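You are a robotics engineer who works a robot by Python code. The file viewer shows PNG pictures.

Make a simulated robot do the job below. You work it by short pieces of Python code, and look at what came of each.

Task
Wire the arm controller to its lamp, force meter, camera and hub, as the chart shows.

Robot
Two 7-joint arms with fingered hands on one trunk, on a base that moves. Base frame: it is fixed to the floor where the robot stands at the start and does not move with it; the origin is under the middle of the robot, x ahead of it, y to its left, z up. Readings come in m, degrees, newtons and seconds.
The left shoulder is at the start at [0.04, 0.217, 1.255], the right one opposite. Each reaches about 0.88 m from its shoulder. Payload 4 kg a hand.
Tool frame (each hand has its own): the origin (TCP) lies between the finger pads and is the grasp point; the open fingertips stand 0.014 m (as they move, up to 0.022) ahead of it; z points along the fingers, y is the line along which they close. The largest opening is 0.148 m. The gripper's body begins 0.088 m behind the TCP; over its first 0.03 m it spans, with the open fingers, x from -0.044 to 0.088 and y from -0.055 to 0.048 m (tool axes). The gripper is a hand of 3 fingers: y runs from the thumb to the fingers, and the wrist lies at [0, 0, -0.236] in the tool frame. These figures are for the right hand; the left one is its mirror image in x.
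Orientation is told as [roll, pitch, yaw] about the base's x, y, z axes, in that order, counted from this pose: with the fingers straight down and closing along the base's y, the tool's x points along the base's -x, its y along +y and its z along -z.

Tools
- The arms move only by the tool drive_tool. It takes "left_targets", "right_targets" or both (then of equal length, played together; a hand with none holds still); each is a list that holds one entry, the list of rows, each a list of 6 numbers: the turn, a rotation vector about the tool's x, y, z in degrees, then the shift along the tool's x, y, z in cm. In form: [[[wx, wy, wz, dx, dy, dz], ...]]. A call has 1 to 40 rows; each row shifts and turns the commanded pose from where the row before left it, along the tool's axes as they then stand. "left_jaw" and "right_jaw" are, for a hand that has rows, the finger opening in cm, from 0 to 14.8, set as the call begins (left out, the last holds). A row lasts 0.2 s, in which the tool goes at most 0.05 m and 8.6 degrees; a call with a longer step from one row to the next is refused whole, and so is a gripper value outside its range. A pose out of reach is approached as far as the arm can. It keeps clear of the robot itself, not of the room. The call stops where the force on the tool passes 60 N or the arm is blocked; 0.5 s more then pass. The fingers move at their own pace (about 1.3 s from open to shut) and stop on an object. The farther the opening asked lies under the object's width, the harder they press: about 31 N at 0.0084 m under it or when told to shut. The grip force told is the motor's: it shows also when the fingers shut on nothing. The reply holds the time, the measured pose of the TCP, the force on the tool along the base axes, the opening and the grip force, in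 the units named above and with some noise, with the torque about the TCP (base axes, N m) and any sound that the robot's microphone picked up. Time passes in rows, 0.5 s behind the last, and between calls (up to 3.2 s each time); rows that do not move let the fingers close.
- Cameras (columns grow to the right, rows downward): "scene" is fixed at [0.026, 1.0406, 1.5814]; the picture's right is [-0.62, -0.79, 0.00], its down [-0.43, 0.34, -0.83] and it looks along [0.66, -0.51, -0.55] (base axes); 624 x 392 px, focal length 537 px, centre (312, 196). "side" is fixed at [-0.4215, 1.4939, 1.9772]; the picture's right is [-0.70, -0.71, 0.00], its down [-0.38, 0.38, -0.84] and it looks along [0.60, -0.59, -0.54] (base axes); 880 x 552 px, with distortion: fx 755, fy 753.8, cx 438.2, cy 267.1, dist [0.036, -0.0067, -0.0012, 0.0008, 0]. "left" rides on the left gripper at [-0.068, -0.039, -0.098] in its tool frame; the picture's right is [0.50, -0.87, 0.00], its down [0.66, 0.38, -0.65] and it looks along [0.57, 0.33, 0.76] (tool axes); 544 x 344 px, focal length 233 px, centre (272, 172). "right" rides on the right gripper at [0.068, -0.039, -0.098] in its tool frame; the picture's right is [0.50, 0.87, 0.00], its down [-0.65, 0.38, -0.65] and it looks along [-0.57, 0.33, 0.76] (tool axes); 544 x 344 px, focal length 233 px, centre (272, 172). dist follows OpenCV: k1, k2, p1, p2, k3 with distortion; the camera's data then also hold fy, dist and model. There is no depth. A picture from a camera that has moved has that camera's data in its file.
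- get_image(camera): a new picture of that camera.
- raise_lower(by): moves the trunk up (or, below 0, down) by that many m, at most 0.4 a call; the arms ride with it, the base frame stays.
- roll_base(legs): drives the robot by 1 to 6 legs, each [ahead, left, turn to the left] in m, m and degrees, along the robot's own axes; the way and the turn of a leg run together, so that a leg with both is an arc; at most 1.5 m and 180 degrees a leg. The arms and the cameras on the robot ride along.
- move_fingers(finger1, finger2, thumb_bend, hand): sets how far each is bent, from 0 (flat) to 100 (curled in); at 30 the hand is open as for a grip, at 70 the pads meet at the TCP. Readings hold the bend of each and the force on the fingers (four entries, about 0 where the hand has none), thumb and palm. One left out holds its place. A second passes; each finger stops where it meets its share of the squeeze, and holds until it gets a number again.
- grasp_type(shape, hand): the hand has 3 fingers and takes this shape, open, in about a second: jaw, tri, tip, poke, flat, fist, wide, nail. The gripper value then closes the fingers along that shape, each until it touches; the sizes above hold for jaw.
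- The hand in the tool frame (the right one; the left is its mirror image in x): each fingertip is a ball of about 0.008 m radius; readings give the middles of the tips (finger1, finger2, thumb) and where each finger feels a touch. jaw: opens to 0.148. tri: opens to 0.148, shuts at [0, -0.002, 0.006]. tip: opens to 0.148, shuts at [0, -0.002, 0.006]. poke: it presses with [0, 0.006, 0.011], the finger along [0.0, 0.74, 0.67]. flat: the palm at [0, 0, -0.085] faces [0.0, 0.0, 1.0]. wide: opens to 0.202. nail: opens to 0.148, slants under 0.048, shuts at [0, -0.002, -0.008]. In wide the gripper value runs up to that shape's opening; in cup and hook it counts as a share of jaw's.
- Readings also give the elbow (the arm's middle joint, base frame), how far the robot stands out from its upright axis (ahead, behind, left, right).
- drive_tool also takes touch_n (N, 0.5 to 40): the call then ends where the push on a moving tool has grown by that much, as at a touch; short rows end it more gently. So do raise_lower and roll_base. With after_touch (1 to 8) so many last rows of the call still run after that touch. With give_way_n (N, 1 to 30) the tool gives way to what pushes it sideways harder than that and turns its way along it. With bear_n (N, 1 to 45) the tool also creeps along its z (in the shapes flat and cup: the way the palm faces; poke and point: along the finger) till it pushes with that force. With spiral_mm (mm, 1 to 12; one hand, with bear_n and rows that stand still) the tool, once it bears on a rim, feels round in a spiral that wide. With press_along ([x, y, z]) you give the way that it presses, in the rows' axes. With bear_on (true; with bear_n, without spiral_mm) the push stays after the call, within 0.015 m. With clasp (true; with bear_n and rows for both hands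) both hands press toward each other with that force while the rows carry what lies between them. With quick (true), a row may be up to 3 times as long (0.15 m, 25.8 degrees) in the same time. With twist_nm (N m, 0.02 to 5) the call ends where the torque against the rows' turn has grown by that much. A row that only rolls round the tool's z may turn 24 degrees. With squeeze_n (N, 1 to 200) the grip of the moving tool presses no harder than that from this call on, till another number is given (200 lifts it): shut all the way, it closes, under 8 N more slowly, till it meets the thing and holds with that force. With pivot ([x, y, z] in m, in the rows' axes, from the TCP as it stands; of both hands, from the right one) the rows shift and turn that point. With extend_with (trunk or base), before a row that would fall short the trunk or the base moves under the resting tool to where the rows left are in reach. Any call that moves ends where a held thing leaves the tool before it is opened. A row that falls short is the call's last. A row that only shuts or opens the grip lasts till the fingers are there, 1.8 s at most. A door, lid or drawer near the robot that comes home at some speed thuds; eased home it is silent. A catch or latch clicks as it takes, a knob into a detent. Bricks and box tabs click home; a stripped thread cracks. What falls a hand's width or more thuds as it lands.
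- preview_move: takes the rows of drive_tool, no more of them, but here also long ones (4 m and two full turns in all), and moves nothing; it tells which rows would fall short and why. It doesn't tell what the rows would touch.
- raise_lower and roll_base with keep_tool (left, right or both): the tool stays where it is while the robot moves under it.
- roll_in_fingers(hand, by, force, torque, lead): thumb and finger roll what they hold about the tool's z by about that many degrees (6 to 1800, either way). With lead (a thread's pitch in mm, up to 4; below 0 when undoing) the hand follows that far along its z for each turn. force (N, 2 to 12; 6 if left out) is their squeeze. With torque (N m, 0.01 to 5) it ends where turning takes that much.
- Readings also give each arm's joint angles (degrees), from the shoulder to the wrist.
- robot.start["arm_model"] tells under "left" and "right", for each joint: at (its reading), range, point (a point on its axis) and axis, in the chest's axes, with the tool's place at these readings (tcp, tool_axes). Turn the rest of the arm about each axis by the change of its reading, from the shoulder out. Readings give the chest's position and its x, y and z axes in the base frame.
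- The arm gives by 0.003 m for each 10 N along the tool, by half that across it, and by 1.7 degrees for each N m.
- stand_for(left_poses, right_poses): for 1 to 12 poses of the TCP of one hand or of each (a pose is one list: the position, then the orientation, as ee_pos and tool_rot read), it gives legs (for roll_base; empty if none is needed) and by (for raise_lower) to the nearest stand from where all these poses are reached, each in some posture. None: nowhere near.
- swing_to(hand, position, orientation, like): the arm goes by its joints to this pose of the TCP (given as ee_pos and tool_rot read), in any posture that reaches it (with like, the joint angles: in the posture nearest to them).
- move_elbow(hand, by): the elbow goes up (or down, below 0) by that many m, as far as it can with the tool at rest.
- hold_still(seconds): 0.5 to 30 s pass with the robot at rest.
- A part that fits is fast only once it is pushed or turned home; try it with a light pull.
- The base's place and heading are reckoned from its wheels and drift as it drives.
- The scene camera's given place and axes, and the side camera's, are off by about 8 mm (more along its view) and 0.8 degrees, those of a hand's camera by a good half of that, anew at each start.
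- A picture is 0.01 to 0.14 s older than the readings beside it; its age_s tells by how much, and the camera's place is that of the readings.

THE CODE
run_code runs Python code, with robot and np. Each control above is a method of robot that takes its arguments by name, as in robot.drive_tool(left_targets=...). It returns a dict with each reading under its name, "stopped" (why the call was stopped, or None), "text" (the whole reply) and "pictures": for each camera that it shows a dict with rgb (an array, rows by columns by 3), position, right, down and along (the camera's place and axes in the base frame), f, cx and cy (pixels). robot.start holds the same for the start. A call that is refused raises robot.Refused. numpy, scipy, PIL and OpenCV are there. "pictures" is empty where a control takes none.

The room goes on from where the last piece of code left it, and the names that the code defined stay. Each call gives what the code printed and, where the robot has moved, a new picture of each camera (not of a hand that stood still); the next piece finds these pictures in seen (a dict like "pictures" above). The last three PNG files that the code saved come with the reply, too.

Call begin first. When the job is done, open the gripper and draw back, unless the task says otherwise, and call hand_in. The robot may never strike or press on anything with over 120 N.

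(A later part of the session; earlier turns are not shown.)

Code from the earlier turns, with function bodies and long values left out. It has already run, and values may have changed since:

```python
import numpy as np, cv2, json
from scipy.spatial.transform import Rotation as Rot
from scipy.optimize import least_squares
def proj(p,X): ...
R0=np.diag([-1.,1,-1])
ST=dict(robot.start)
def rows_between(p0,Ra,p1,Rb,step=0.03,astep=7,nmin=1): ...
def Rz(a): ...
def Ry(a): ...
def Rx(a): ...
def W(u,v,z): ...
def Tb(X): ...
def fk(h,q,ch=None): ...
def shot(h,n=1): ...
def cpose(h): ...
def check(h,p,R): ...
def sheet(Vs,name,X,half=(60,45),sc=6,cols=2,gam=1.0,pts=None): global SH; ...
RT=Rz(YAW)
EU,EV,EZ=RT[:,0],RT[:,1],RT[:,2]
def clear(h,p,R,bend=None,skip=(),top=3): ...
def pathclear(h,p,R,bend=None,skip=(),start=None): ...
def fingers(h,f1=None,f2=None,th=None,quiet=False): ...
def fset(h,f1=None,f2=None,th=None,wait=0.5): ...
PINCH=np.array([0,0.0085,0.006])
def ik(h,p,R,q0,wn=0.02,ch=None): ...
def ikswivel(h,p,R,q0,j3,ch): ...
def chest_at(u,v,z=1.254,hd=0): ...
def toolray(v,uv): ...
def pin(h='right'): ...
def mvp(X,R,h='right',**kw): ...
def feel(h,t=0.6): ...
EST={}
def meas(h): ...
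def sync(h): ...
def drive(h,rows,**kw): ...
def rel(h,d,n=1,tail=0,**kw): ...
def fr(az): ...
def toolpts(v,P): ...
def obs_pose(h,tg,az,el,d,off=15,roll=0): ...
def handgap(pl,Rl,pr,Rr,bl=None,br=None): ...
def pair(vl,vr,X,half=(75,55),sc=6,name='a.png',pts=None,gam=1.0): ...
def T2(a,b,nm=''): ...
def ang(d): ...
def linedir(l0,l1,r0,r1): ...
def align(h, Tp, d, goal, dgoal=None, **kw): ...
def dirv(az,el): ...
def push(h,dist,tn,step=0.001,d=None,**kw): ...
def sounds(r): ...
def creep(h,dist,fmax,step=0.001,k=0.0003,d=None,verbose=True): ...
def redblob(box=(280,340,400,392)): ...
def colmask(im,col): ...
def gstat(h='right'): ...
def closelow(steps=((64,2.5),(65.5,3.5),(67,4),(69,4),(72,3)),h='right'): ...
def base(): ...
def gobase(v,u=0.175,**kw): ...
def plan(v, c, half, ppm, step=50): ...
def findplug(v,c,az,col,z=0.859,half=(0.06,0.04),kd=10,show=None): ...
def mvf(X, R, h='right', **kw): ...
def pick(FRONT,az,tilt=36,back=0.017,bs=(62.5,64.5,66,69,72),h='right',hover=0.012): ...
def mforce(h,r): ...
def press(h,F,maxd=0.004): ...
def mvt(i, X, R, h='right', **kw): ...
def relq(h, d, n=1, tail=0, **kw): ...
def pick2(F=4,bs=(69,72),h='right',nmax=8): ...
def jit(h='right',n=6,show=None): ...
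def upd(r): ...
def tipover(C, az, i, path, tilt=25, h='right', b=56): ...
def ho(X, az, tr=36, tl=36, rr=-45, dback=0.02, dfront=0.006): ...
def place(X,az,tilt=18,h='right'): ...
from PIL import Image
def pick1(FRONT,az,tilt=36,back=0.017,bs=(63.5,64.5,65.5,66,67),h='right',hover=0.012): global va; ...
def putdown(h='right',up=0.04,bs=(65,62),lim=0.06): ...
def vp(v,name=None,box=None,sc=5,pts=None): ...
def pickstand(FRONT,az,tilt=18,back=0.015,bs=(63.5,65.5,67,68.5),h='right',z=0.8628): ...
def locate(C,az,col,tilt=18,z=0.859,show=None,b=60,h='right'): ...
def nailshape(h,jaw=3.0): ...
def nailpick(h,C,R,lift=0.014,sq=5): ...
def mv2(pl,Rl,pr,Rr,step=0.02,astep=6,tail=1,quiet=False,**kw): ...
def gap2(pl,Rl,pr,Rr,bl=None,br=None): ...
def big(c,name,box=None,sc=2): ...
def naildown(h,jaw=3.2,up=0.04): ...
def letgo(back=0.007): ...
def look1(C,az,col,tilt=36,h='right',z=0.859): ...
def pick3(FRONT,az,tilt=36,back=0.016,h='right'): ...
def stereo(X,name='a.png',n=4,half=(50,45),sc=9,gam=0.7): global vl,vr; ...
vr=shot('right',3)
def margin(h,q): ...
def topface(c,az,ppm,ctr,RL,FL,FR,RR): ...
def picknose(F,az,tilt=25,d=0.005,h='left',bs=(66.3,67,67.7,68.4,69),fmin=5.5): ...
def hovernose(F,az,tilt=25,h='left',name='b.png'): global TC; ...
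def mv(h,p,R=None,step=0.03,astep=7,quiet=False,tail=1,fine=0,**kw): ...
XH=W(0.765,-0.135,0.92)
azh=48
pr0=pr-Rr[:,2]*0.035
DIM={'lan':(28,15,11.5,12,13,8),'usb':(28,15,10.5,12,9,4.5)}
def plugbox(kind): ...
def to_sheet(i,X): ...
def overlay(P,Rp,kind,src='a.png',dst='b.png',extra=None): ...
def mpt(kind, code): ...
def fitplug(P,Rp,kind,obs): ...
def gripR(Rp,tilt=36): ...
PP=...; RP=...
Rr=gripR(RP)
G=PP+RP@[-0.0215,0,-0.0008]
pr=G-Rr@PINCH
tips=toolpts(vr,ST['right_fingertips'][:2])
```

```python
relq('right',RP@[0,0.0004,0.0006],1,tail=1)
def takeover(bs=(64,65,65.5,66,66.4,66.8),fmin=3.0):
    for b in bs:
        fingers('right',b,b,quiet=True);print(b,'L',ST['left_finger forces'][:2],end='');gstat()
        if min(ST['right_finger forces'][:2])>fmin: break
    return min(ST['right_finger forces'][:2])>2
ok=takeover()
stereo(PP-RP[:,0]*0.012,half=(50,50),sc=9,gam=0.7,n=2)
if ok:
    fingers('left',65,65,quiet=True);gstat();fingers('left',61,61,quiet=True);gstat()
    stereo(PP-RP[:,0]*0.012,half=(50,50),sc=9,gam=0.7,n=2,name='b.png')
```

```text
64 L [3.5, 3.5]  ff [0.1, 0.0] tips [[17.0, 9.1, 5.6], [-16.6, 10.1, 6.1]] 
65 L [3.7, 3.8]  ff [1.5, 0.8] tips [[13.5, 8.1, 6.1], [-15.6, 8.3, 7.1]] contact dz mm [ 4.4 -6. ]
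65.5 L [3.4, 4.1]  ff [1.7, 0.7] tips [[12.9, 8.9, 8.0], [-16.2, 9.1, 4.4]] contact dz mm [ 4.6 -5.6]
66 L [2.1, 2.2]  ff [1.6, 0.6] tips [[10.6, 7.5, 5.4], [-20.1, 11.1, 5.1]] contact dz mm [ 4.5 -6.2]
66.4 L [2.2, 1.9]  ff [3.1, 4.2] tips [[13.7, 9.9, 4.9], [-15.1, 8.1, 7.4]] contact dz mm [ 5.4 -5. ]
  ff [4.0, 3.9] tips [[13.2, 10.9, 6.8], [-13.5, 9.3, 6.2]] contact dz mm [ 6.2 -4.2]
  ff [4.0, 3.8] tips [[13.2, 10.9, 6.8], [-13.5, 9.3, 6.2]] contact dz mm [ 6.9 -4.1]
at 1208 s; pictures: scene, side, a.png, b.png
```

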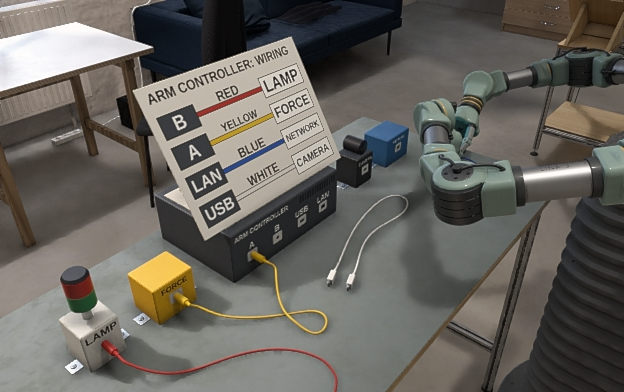

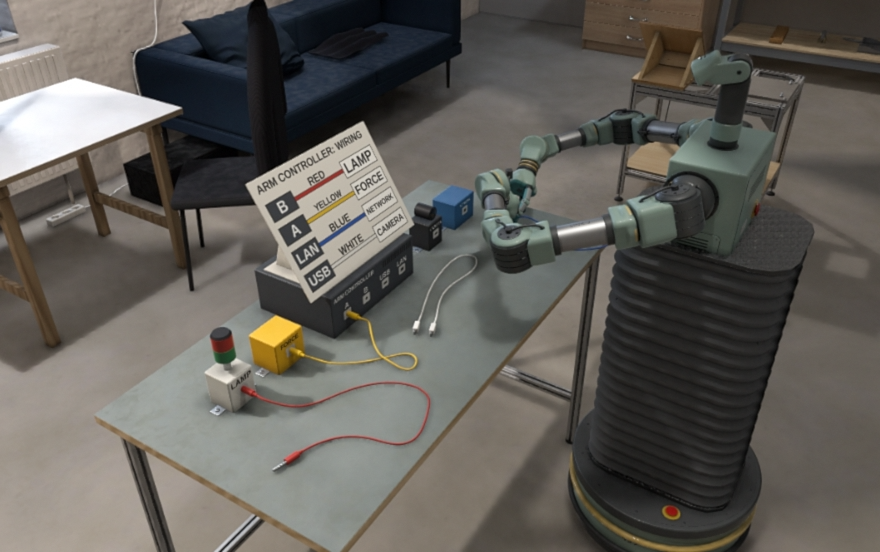

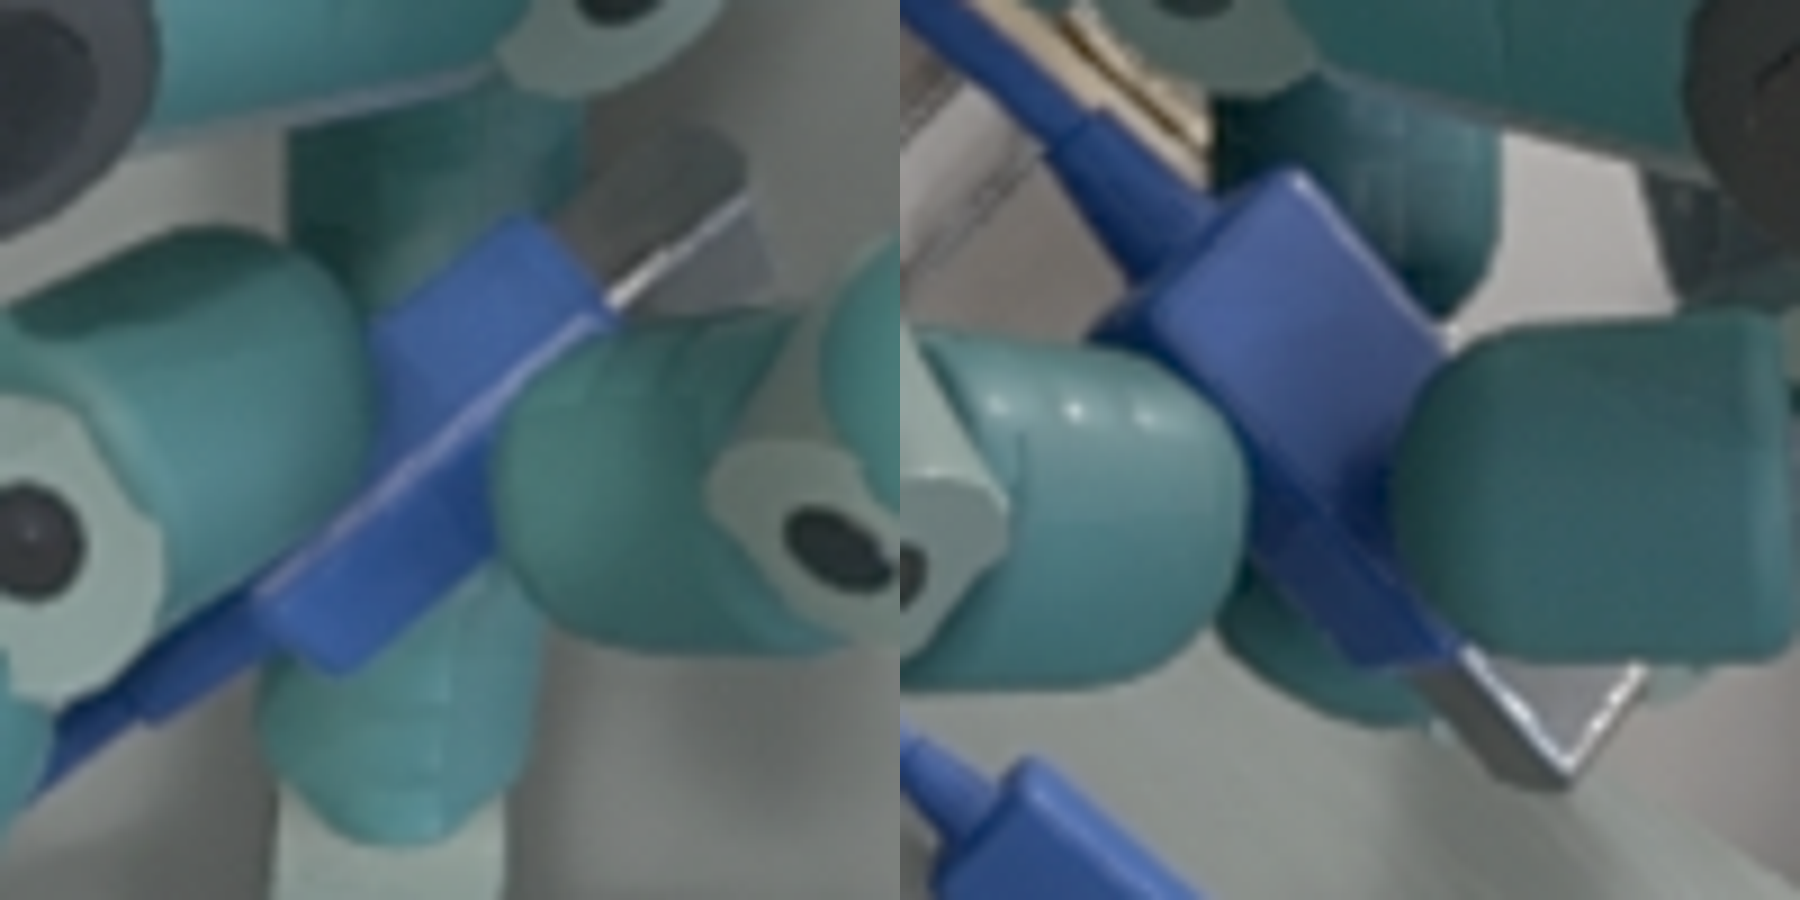

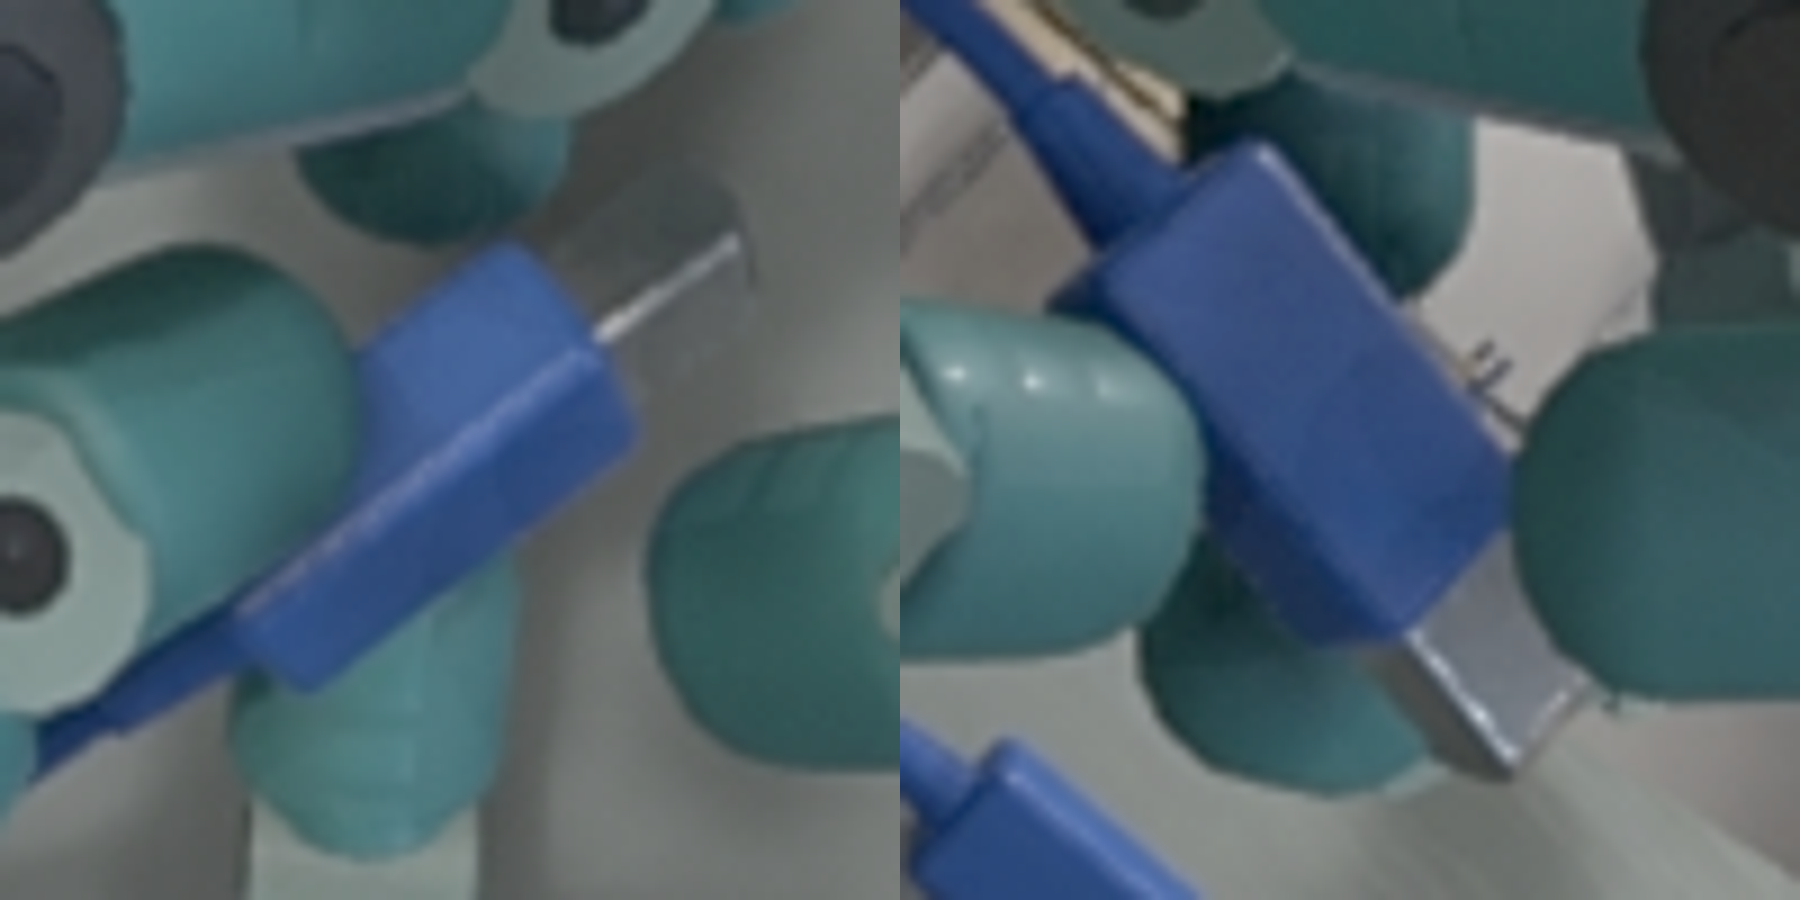

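```python
PP,RP=fitplug(PP,RP,'lan',[('r++',(238,618)),('f++',(592,345)),('f+-',(512,235)),('r-+',(312,695)),('f-+',(642,432)),('t++',(738,236)),
  ('r-+',(1098,285)),('r++',(1256,138)),('r--',(1045,305)),('f--',(1318,648)),('f-+',(1398,632)),('t-+',(1512,770)),('e',(1048,98))])
overlay(PP,RP,'lan',src='b.png',dst='b.png')
def inhand(P,Rp,v):
    p,R=v['tool'];global GP;GP=(R.T@(P-p),R.T@Rp);N=gripR(np.eye(3))
    print('plug in nominal grip frame: pinch at mm',(GP[1].T@(PINCH-GP[0])*1000).round(1),'turn deg',np.degrees(Rot.from_matrix(N@GP[1]).as_rotvec()).round(1))
def toolfor(P,Rp): R=Rp@GP[1].T;return P-R@GP[0],R
def plugnow(v): p,R=v['tool'];return p+R@GP[0],R@GP[1]
inhand(PP,RP,vr)
Rl=EST['left'][1];relq('left',-Rl[:,2]*0.02,5);relq('left',-Rl[:,2]*0.06,4,tail=1);gstat()
```

```text
shift (plug axes) mm [-1.8 -1.1 -1.5] turn [ 8.3  0.4 -7.2] res px [-1.4  1.2  0.1  1.5 -2.   0.4 -1.9 -0.1 -1.5  1.7 -2.2  0.8  2.   0.9  2.3  1.7  1.1  2.5  0.4  0.3  0.4  1.1 -0.8 -0.7  1.4  1.7]
plug in nominal grip frame: pinch at mm [-19.3  -1.8  -0.2] turn deg [ 8.5  0.3 -7.4]
  ff [4.1, 3.9] tips [[13.2, 10.9, 6.8], [-13.5, 9.3, 6.2]] contact dz mm [ 6.8 -3.6]
at 1211 s; pictures: scene, left, side, b.png
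```

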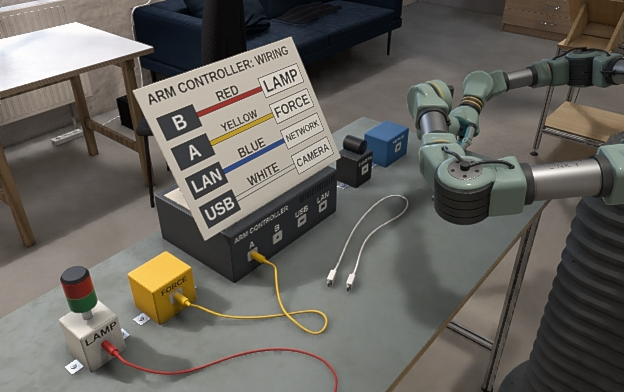

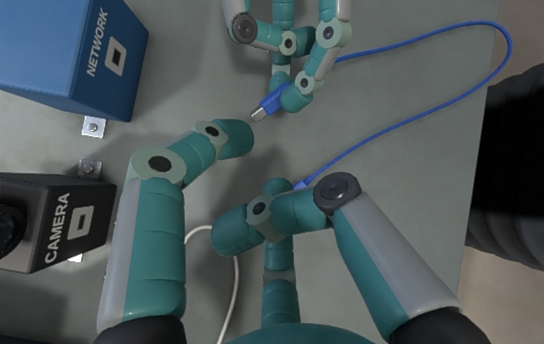

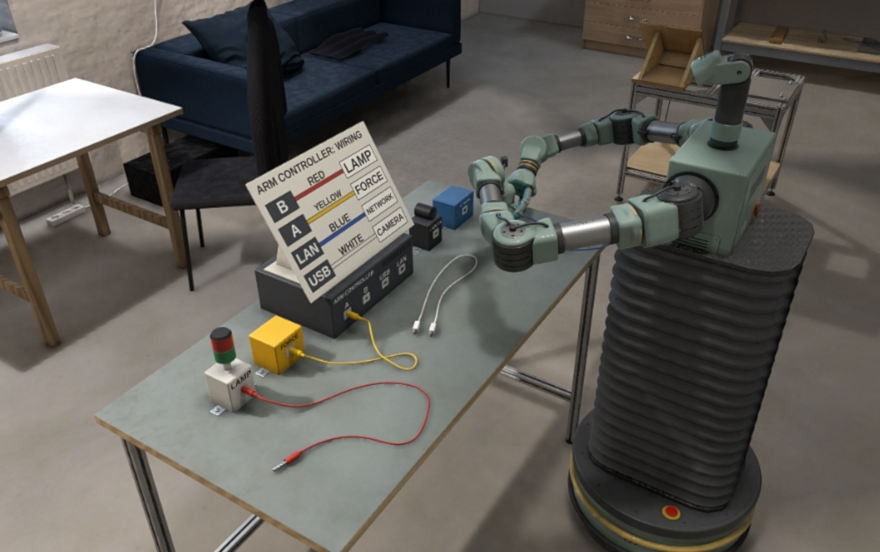

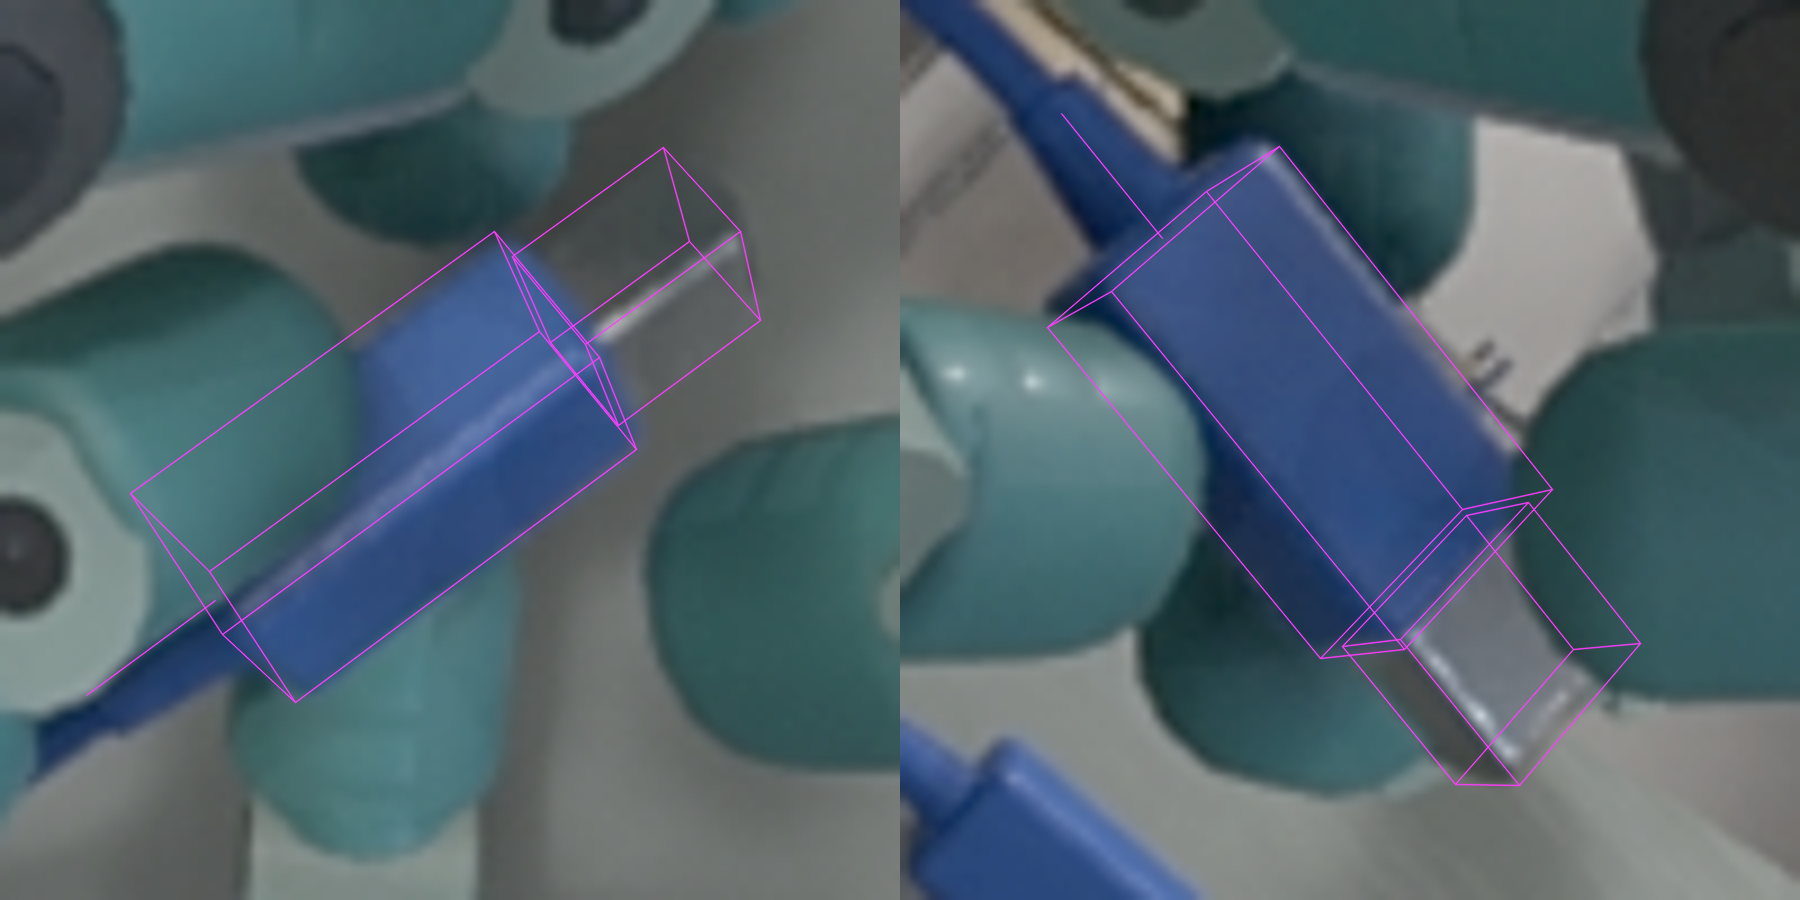

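```python
def fitplug(P,Rp,kind,obs):
    w=2*SH[1][0]*SH[2]
    def f(x):
        R=Rp@Rot.from_rotvec(x[3:6]).as_matrix()
        return np.concatenate([(to_sheet(int(q[0]//w),(P+x[:3]+(x[6:9] if q[0]<w else 0)+R@mpt(kind,c))[None])[0]-q)/SH[2] for c,q in obs]+[x[3:6]*2,x[6:9]*300])
    r=least_squares(f,np.zeros(9),x_scale=[0.001]*3+[0.02]*3+[0.001]*3);x=r.x
    print('shift (plug axes) mm',(Rp.T@x[:3]*1000).round(1),'turn',np.degrees(x[3:6]).round(1),'cam off',(x[6:]*1000).round(1),'res px',r.fun[:-6].round(1))
    return P+x[:3],Rp@Rot.from_rotvec(x[3:6]).as_matrix()
PP,RP=fitplug(PP,RP,'lan',[('r++',(238,618)),('f++',(592,345)),('f+-',(512,235)),('r-+',(312,695)),('f-+',(642,432)),('t++',(738,236)),
  ('r-+',(1098,285)),('r++',(1256,138)),('r--',(1045,305)),('f--',(1318,648)),('f-+',(1398,632)),('t-+',(1512,770)),('e',(1048,98))])
inhand(PP,RP,vr)
S=W(0.915,-0.17,0.897)
pr,Rr=toolfor(S-EU*0.03,RT)
q,e=ik('right',pr,Rr,ST['right_joint angles']);print(q.round(),e,check('right',pr,Rr)[:200],clear('right',pr,Rr),clear('right',pr+EU*0.03,Rr))
for bv in(-0.1,-0.03,0.03):
    ch=chest_at(0.2,bv,1.175,-0.5);q,e=ik('right',pr,Rr,ST['right_joint angles'],ch=ch)
    pl,Rl=obs_pose('left',S-EU*0.02,-60,15,0.25,off=20);ql,el=ik('left',pl,Rl,[90,40,-90,100,-110,70,0],ch=ch)
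    print(bv,q.round(),round(e,3),ql.round(),round(el,3),clear('left',pl,Rl,bend=[45,100,45]))
```

```text
shift (plug axes) mm [-1.3 -1.2  2.9] turn [-0.5 -0.1  0.5] cam off [-1.4  3.5 -0.3] res px [-0.   0.3  1.5  0.5 -0.7 -0.5 -0.3 -0.9  0.1  0.8 -0.7 -0.2  0.5 -0.5  1.1 -0.1 -0.5  1.4 -0.1 -0.1  0.1  0.5 -0.6 -1.1 -0.5 -0. ]
plug in nominal grip frame: pinch at mm [-18.   -0.4  -3. ] turn deg [ 8.   0.1 -6.9]
[  92.    5. -110.   78. -144.   78.   54.] 2.2195921585064603e-05 every row is in reach [('table/f2', 32.8), ('table/f1', 37.0), ('net/f1', 38.3)] [('net/f1', 8.3), ('net/f2', 11.9), ('net/th', 13.7)]
-0.1 [  90.   16. -106.   83. -148.   78.   49.] 0.0 [  65.   33.  -62.   90. -116.   58.   92.] 0.0 [('cam/th', 38.5), ('net/th', 78.3), ('cam/f2', 82.7)]
-0.03 [  88.   26. -102.   88. -150.   77.   43.] 0.0 [  63.   23.  -58.   88. -128.   63.   96.] 0.0 [('cam/th', 38.5), ('net/th', 78.3), ('cam/f2', 82.7)]
0.03 [  86.   34. -100.   90. -150.   75.   38.] 0.0 [  62.   14.  -57.   84. -136.   65.   99.] 0.0 [('cam/th', 38.5), ('net/th', 78.3), ('cam/f2', 82.7)]
at 1211 s; pictures: scene, side
```

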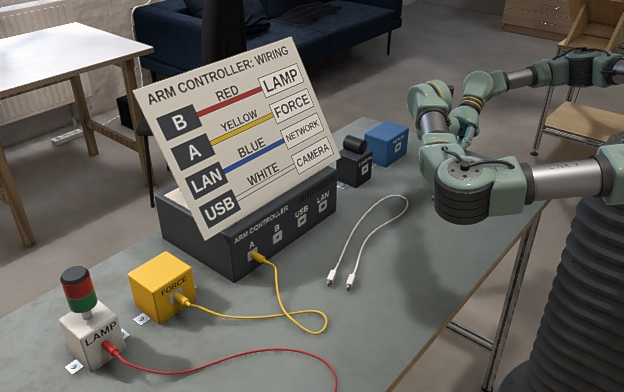

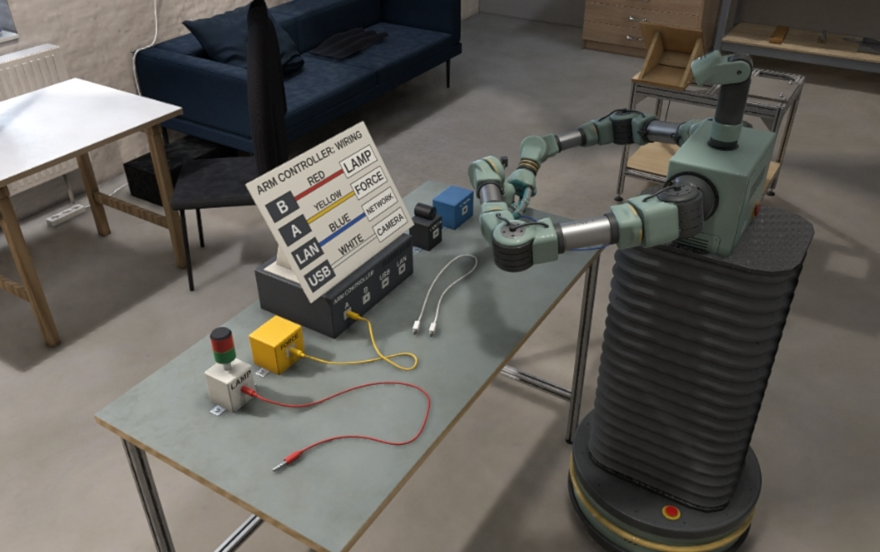

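```python
pl,Rl=obs_pose('left',S-EU*0.02,-60,15,0.25,off=20)
plw=pl+W(-0.06,0.05,0.05)
print(gap2(plw,Rl,*EST['right']),pathclear('left',plw,Rl),check('left',plw,Rl)[:80])
mv('left',plw,Rl,quiet=True)
fset('left',None,None,45,1.5);fset('left',45,100,None,2.0)
pm,Rm=toolfor(W(0.83,-0.165,0.905),RT)
print(gap2(*EST['left'],pm,Rm),pathclear('right',pm,Rm),check('right',pm,Rm)[:80])
mv('right',pm,Rm,step=0.008,astep=3);gstat()
mv('right',pr,Rr,step=0.008,astep=3,tail=2);gstat()
print(gap2(pl,Rl,*EST['right']),pathclear('left',pl,Rl),ST['right_joint angles'])
if gap2(pl,Rl,*EST['right'])>15:
    mv('left',pl,Rl,tail=2);stereo(S-EU*0.022,half=(55,50),sc=8);overlay(*plugnow(vr),'lan')
```

```text
65 ('table/f2', 108.1) left hand would fall short: row 11, 12, 13, 14, 15, 16, 17, 18, 19, 20, 21 (row 
left t 1214.6 uvz [ 0.76   -0.0529  1.0006] F [-0.2  0.  -0.1] err mm [-13.9 -33.1 -16.5] deg [-34.9  53.1  56.2] stop None
  OFF: ['left hand out of reach, approached as far as the arm can: row 13 (row 13: joint 7 at its end (1 is at the shoulder); short by 0.003 m and 6.0 degrees)']
left bend [61.0, 61.0, 46.0] ff [0.0, 0.1, 0.0, 0.0, 0.0, 0.1] gf 0.1 tips [[-20.9, 12.7, 5.7], [22.1, 12.3, 6.1], [-0.4, -53.6, 6.3]] F [-0.1 -0.2  0. ]
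left bend [45.0, 100.0, 40.0] ff [0.1, 0.0, 0.0, 0.1, 0.1, 0.0] gf 0.0 tips [[-46.9, 26.9, 6.3], [-17.4, -9.5, -45.8], [0.9, -42.2, -0.5]] F [-0.1  0.1 -0.1]
11 ('table/f2', 41.6) every row is in reach
right t 1226.5 uvz [ 0.8156 -0.163   0.9126] F [ 0.3  0.4 -0.2] err mm [0.4 0.6 0.9] deg [-0.4 -0.3 -0.1] stop None
  ff [3.8, 3.8] tips [[13.5, 12.7, 6.4], [-13.5, 9.3, 6.2]] contact dz mm [1.6 0.8]
right t 1228.3 uvz [ 0.8697 -0.1692  0.9029] F [-0.4 -0.6  0. ] err mm [-0.5 -0.5 -0.8] deg [-0.3 -0.3 -0.2] stop None
  ff [3.8, 3.9] tips [[13.5, 12.7, 6.4], [-13.5, 9.3, 6.2]] contact dz mm [1.2 1.2]
9 ('cam/th', 32.8) [103.5, -0.4, -129.2, 79.9, -128.2, 61.5, 69.0]
at 1228 s; pictures: scene, right, left, side
```

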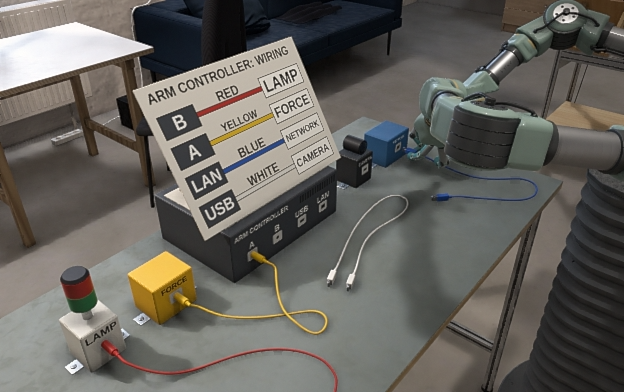

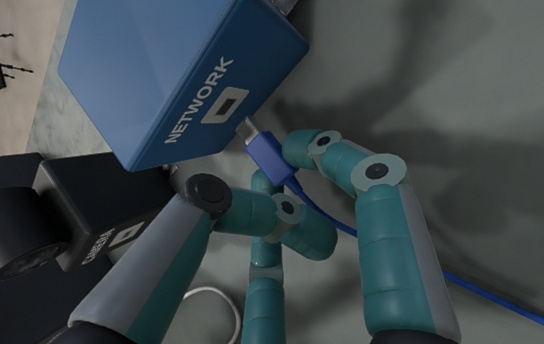

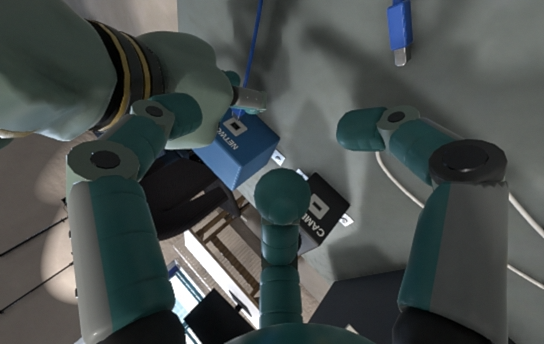

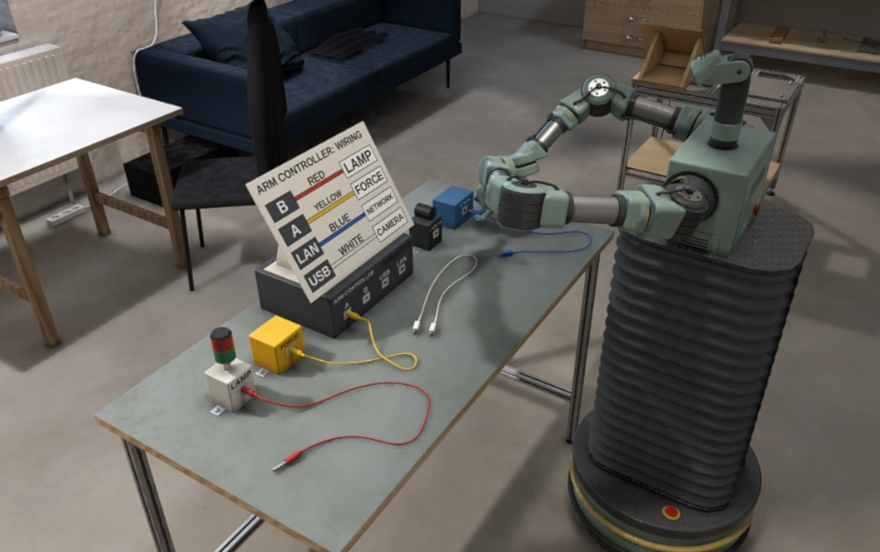

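```python
def jpath(h,pg,Rg,qg=None,n=16):
    # poses along a straight line whose orientation follows a joint-space blend
    q0=np.array(ST[h+'_joint angles'],float);p0,Ra=EST[h]
    q1,e=ik(h,pg,Rg,q0 if qg is None else qg);print('goal joints',q1.round(),round(e,3))
    P=[]
    for t in np.linspace(0,1,n+1)[1:]: P.append((p0+(pg-p0)*t,fk(h,q0+(q1-q0)*t)[1] if t<1 else Rg))
    return P
def runpath(h,P,mingap=15,minclear=20,step=0.03,astep=7,go=True):
    o='right' if h=='left' else 'left'
    g=min(handgap(*p,*EST[o]) if h=='left' else handgap(*EST[o],*p) for p in P);c=min((clear(h,*p,top=1)[0] for p in P),key=lambda x:x[1])
    rows=[];a=EST[h]
    for p in P: rows+=rows_between(*a,*p,step,astep);a=p
    big_=[];a=EST[h]
    for p in P: big_+=rows_between(*a,*p,0.2,40);a=p
    t=robot.preview_move(**{h+'_targets':[[[float(x) for x in r] for r in big_]]})['text'].split('\n')[0]
    print('gap',g,'clear',c,len(rows),'rows;',t[:150])
    if not(go and g>=mingap and c[1]>=minclear and 'every row' in t): print('NOT RUN');return False
    rows+=[[0]*6]*2
    while rows:
        r=drive(h,rows[:40]);rows=rows[40:]
        if r['stopped']: print(r['stopped']);return False
    sync(h);print('at',Tb(EST[h][0]),'err',(Tb(EST[h][0]-P[-1][0])*1000).round(1),ST[h+'_joint angles']);return True
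sync('left');p0,Ra=EST['left'];print(handgap(p0,Ra,*EST['right']),ST['left_joint angles'])
P=[(p0+(W(0.72,0.08,1.05)-p0)*t,Ra) for t in np.linspace(0.15,1,7)]
if runpath('left',P,mingap=9):
    runpath('left',jpath('left',W(0.73,0.05,1.03),Rl,[63,35,-62,90,-116,58,92],n=24),mingap=25)
```

```text
9 [106.2, 48.6, -111.9, 109.0, -90.9, 42.4, -170.9]
gap 24 clear ('table/th', 107.1) 7 rows; left hand would fall short: row 1, 2, 3, 4, 5, 6, 7 (row 1: joint 7 at its end (1 is at the shoulder); short by 0.017 m and 0.0 degrees; another postu
NOT RUN
at 1228 s; pictures: scene, side
```

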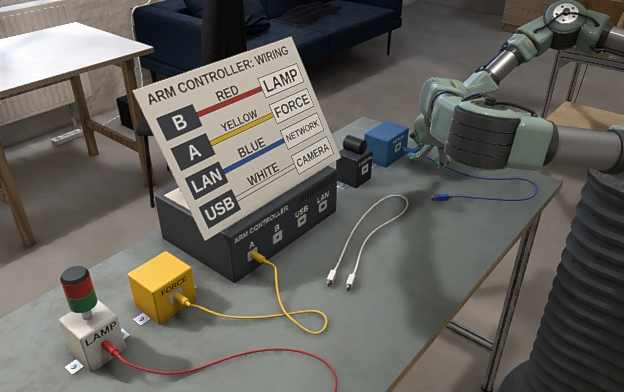

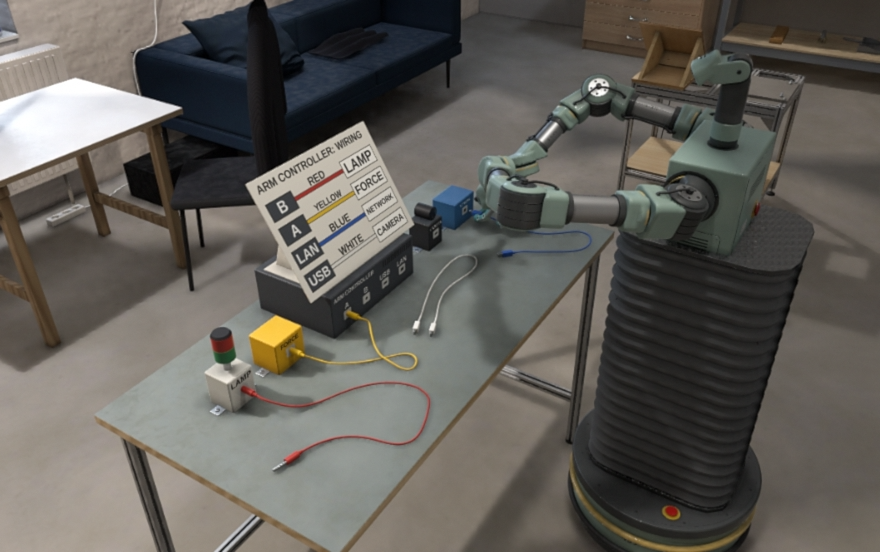

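```python
q0=np.array(ST['left_joint angles'],float)
Rf=fk('left',q0)[1];dz=Rot.from_matrix(Rf.T@fk('left',q0+[0,0,0,0,0,0,10])[1]).as_rotvec();print(np.degrees(dz))
P=[(p0+(W(0.72,0.08,1.05)-p0)*t,Ra@Rot.from_rotvec(dz*6*t).as_matrix()) for t in np.linspace(0.12,1,8)]
if runpath('left',P,mingap=9):
    runpath('left',jpath('left',W(0.73,0.05,1.03),Rl,[63,35,-62,90,-116,58,92],n=24),mingap=25)
gstat()
```

```text
[  0.   0. -10.]
gap 21 clear ('table/th', 108.1) 16 rows; every row is in reach
at [0.7188 0.0801 1.0491] err [-1.2  0.1 -0.9] [114.7, 68.1, -111.8, 109.7, -79.4, 58.8, -138.5]
goal joints [ 59.  67. -51. 112. -95.  61.  80.] 0.0
gap 110 clear ('ctrl/th', 127.5) 48 rows; every row is in reach
at [0.7313 0.0499 1.0301] err [ 1.3 -0.1  0.1] [115.7, 68.0, -124.0, 112.8, -62.0, 32.2, 72.6]
  ff [3.9, 3.9] tips [[13.5, 12.7, 6.4], [-13.7, 8.1, 6.6]] contact dz mm [1.1 1.1]
at 1243 s; pictures: scene, left, side
```

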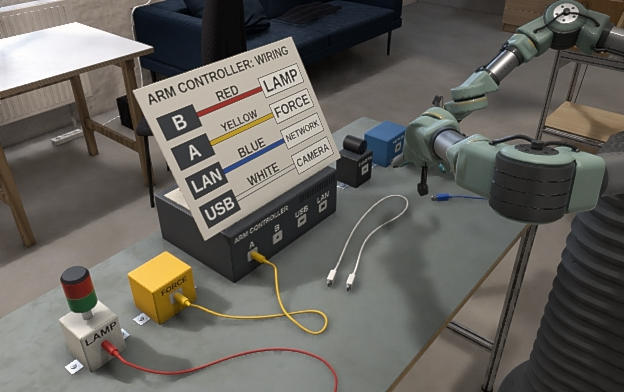

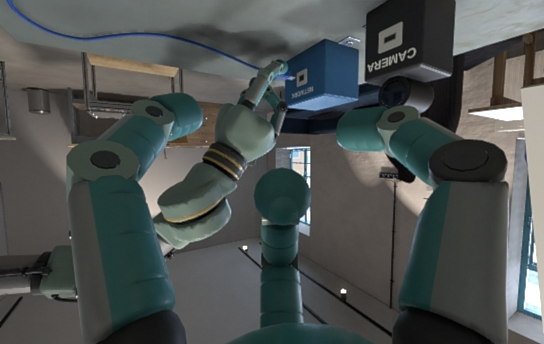

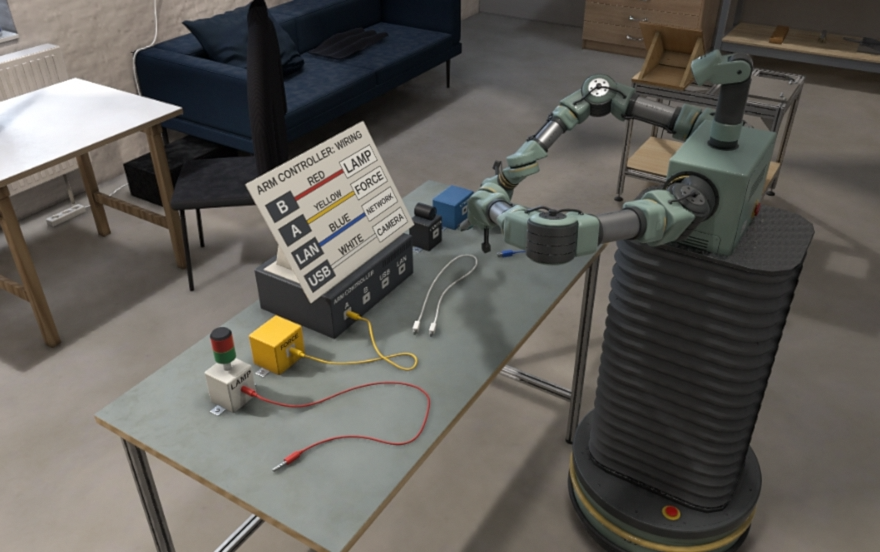

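```python
def lin(h,pg,Rg,n=6):
    p0,Ra=EST[h];rv=Rot.from_matrix(Ra.T@Rg).as_rotvec()
    return [(p0+(pg-p0)*t,Ra@Rot.from_rotvec(rv*t).as_matrix()) for t in np.linspace(0,1,n+1)[1:]]
pl,Rl=obs_pose('left',S-EU*0.02,-60,15,0.25,off=20)
if runpath('left',lin('left',pl,Rl)):
    stereo(S-EU*0.020,half=(55,50),sc=8);overlay(*plugnow(vr),'lan')
```

```text
gap 33 clear ('cam/th', 32.8) 6 rows; every row is in reach
at [ 0.8336 -0.0691  0.9672] err [-0.2  0.7  0.1] [99.7, 42.7, -118.4, 93.8, -56.3, 19.2, 77.0]
at 1245 s; pictures: scene, left, side, a.png, b.png
```

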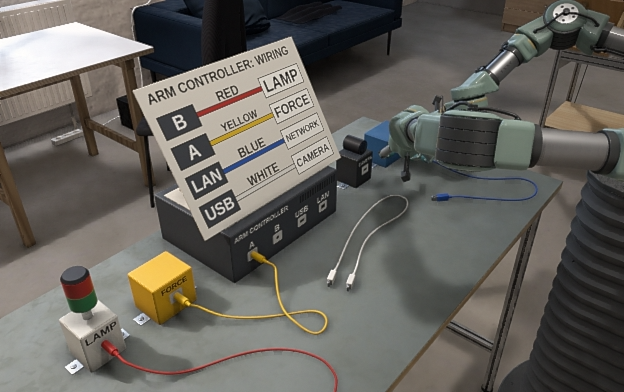

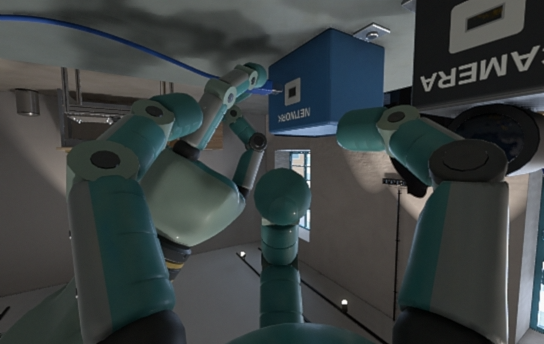

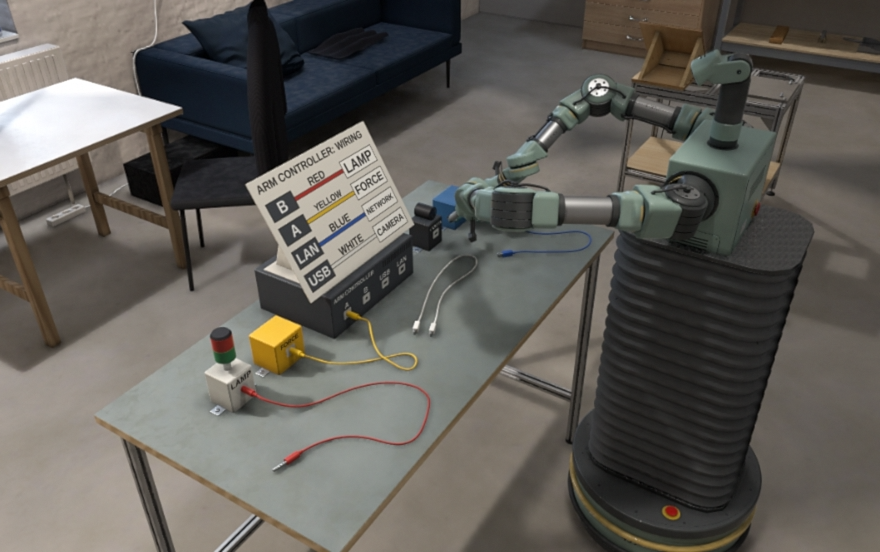

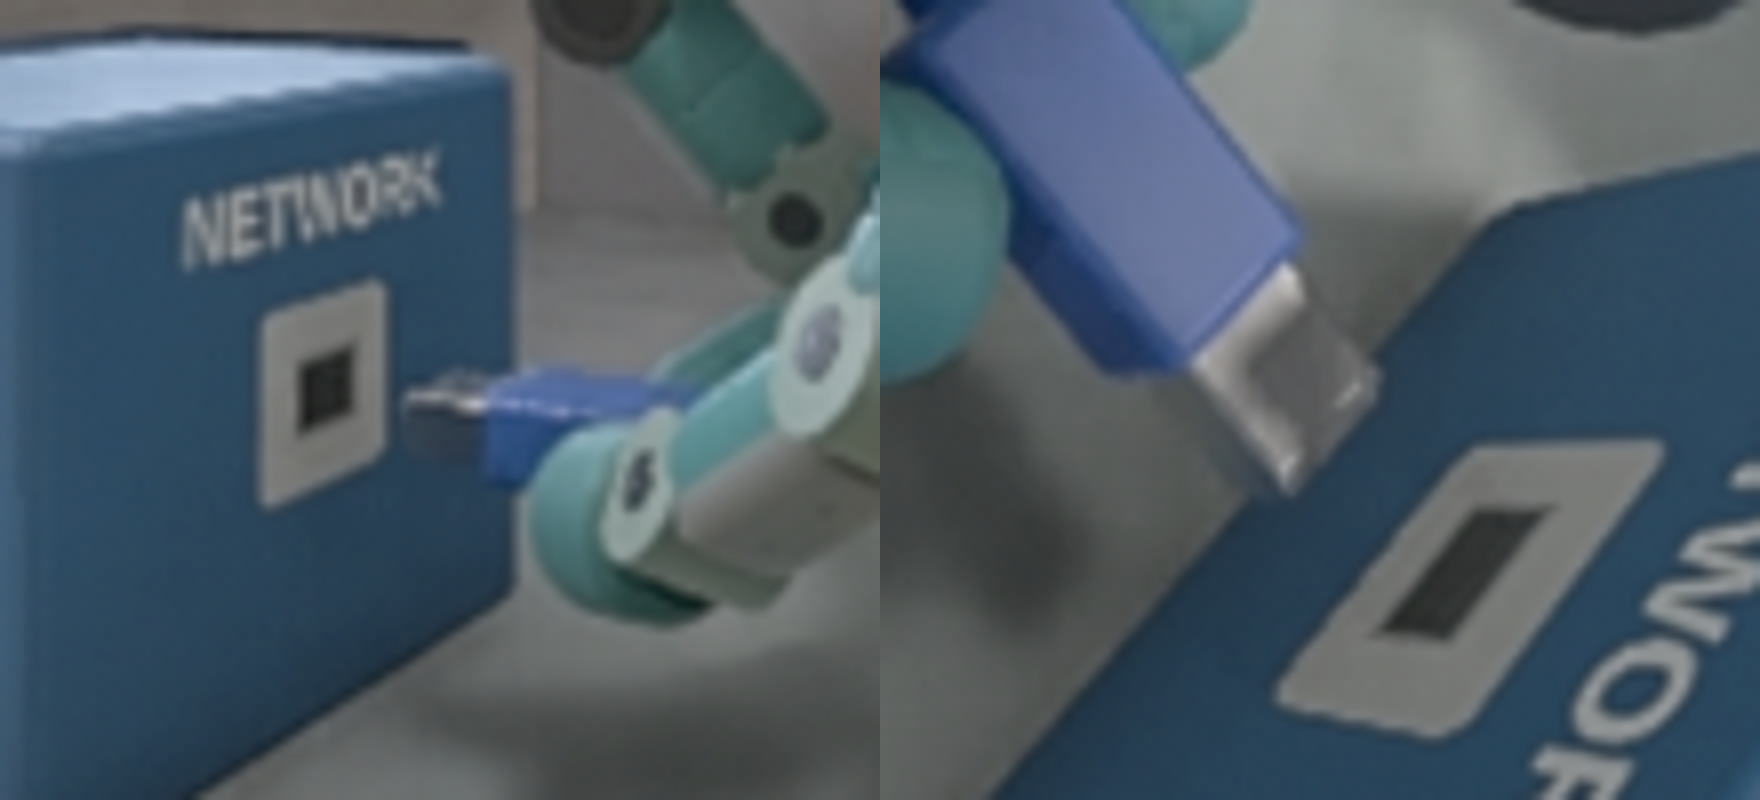

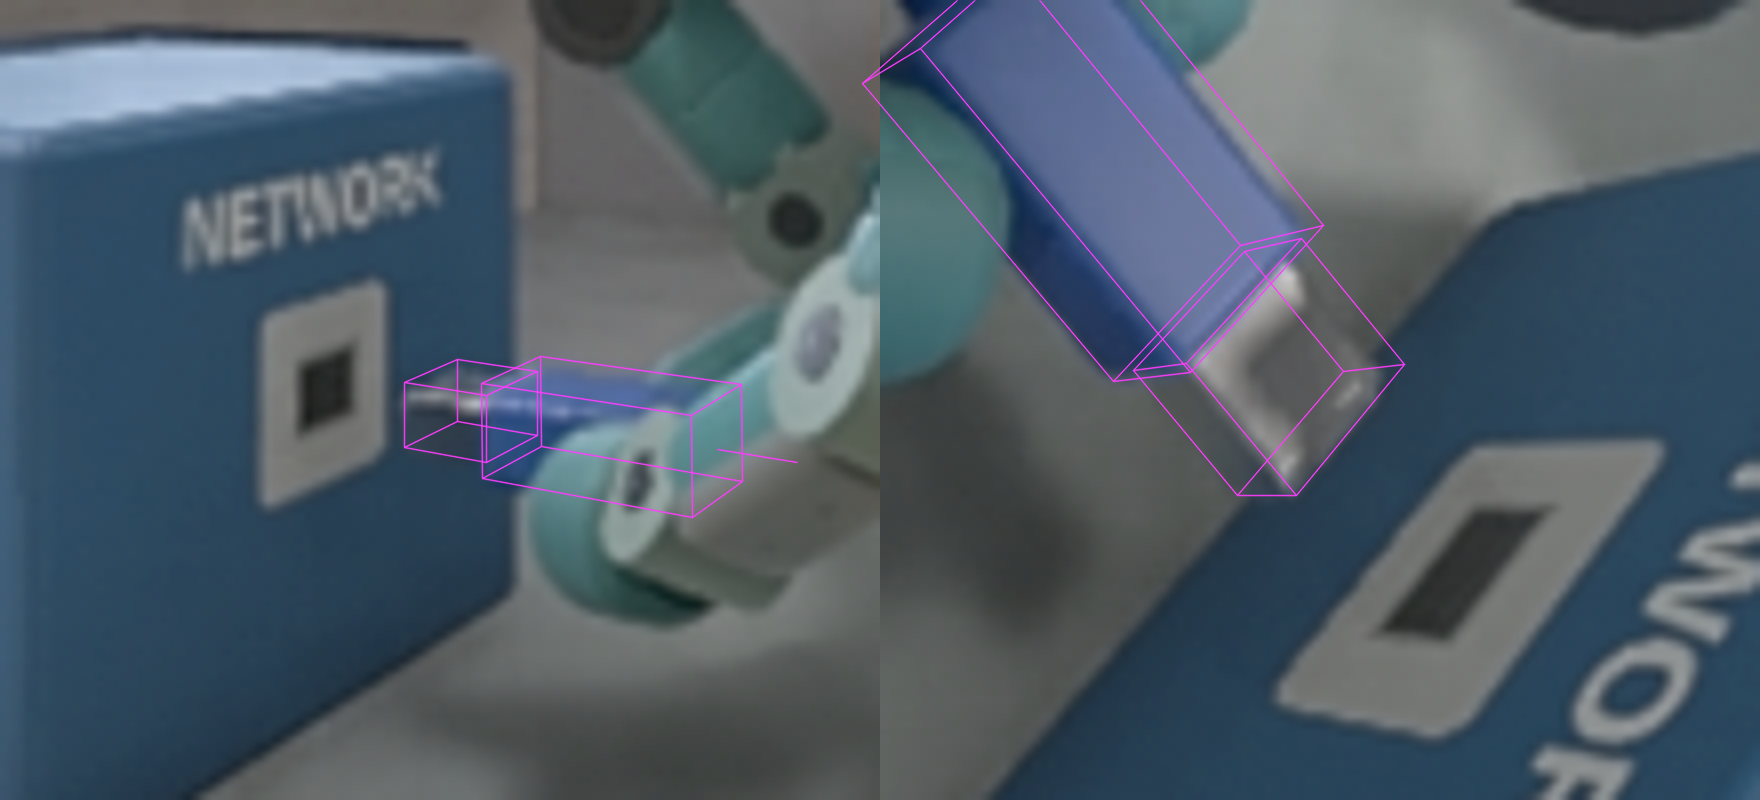

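```python
vl=shot('left',8);vr=shot('right',8)
pair(vl,vr,S-EU*0.027,half=(58,56),sc=8,gam=0.55)
```

```text
at 1245 s; pictures: a.png
```

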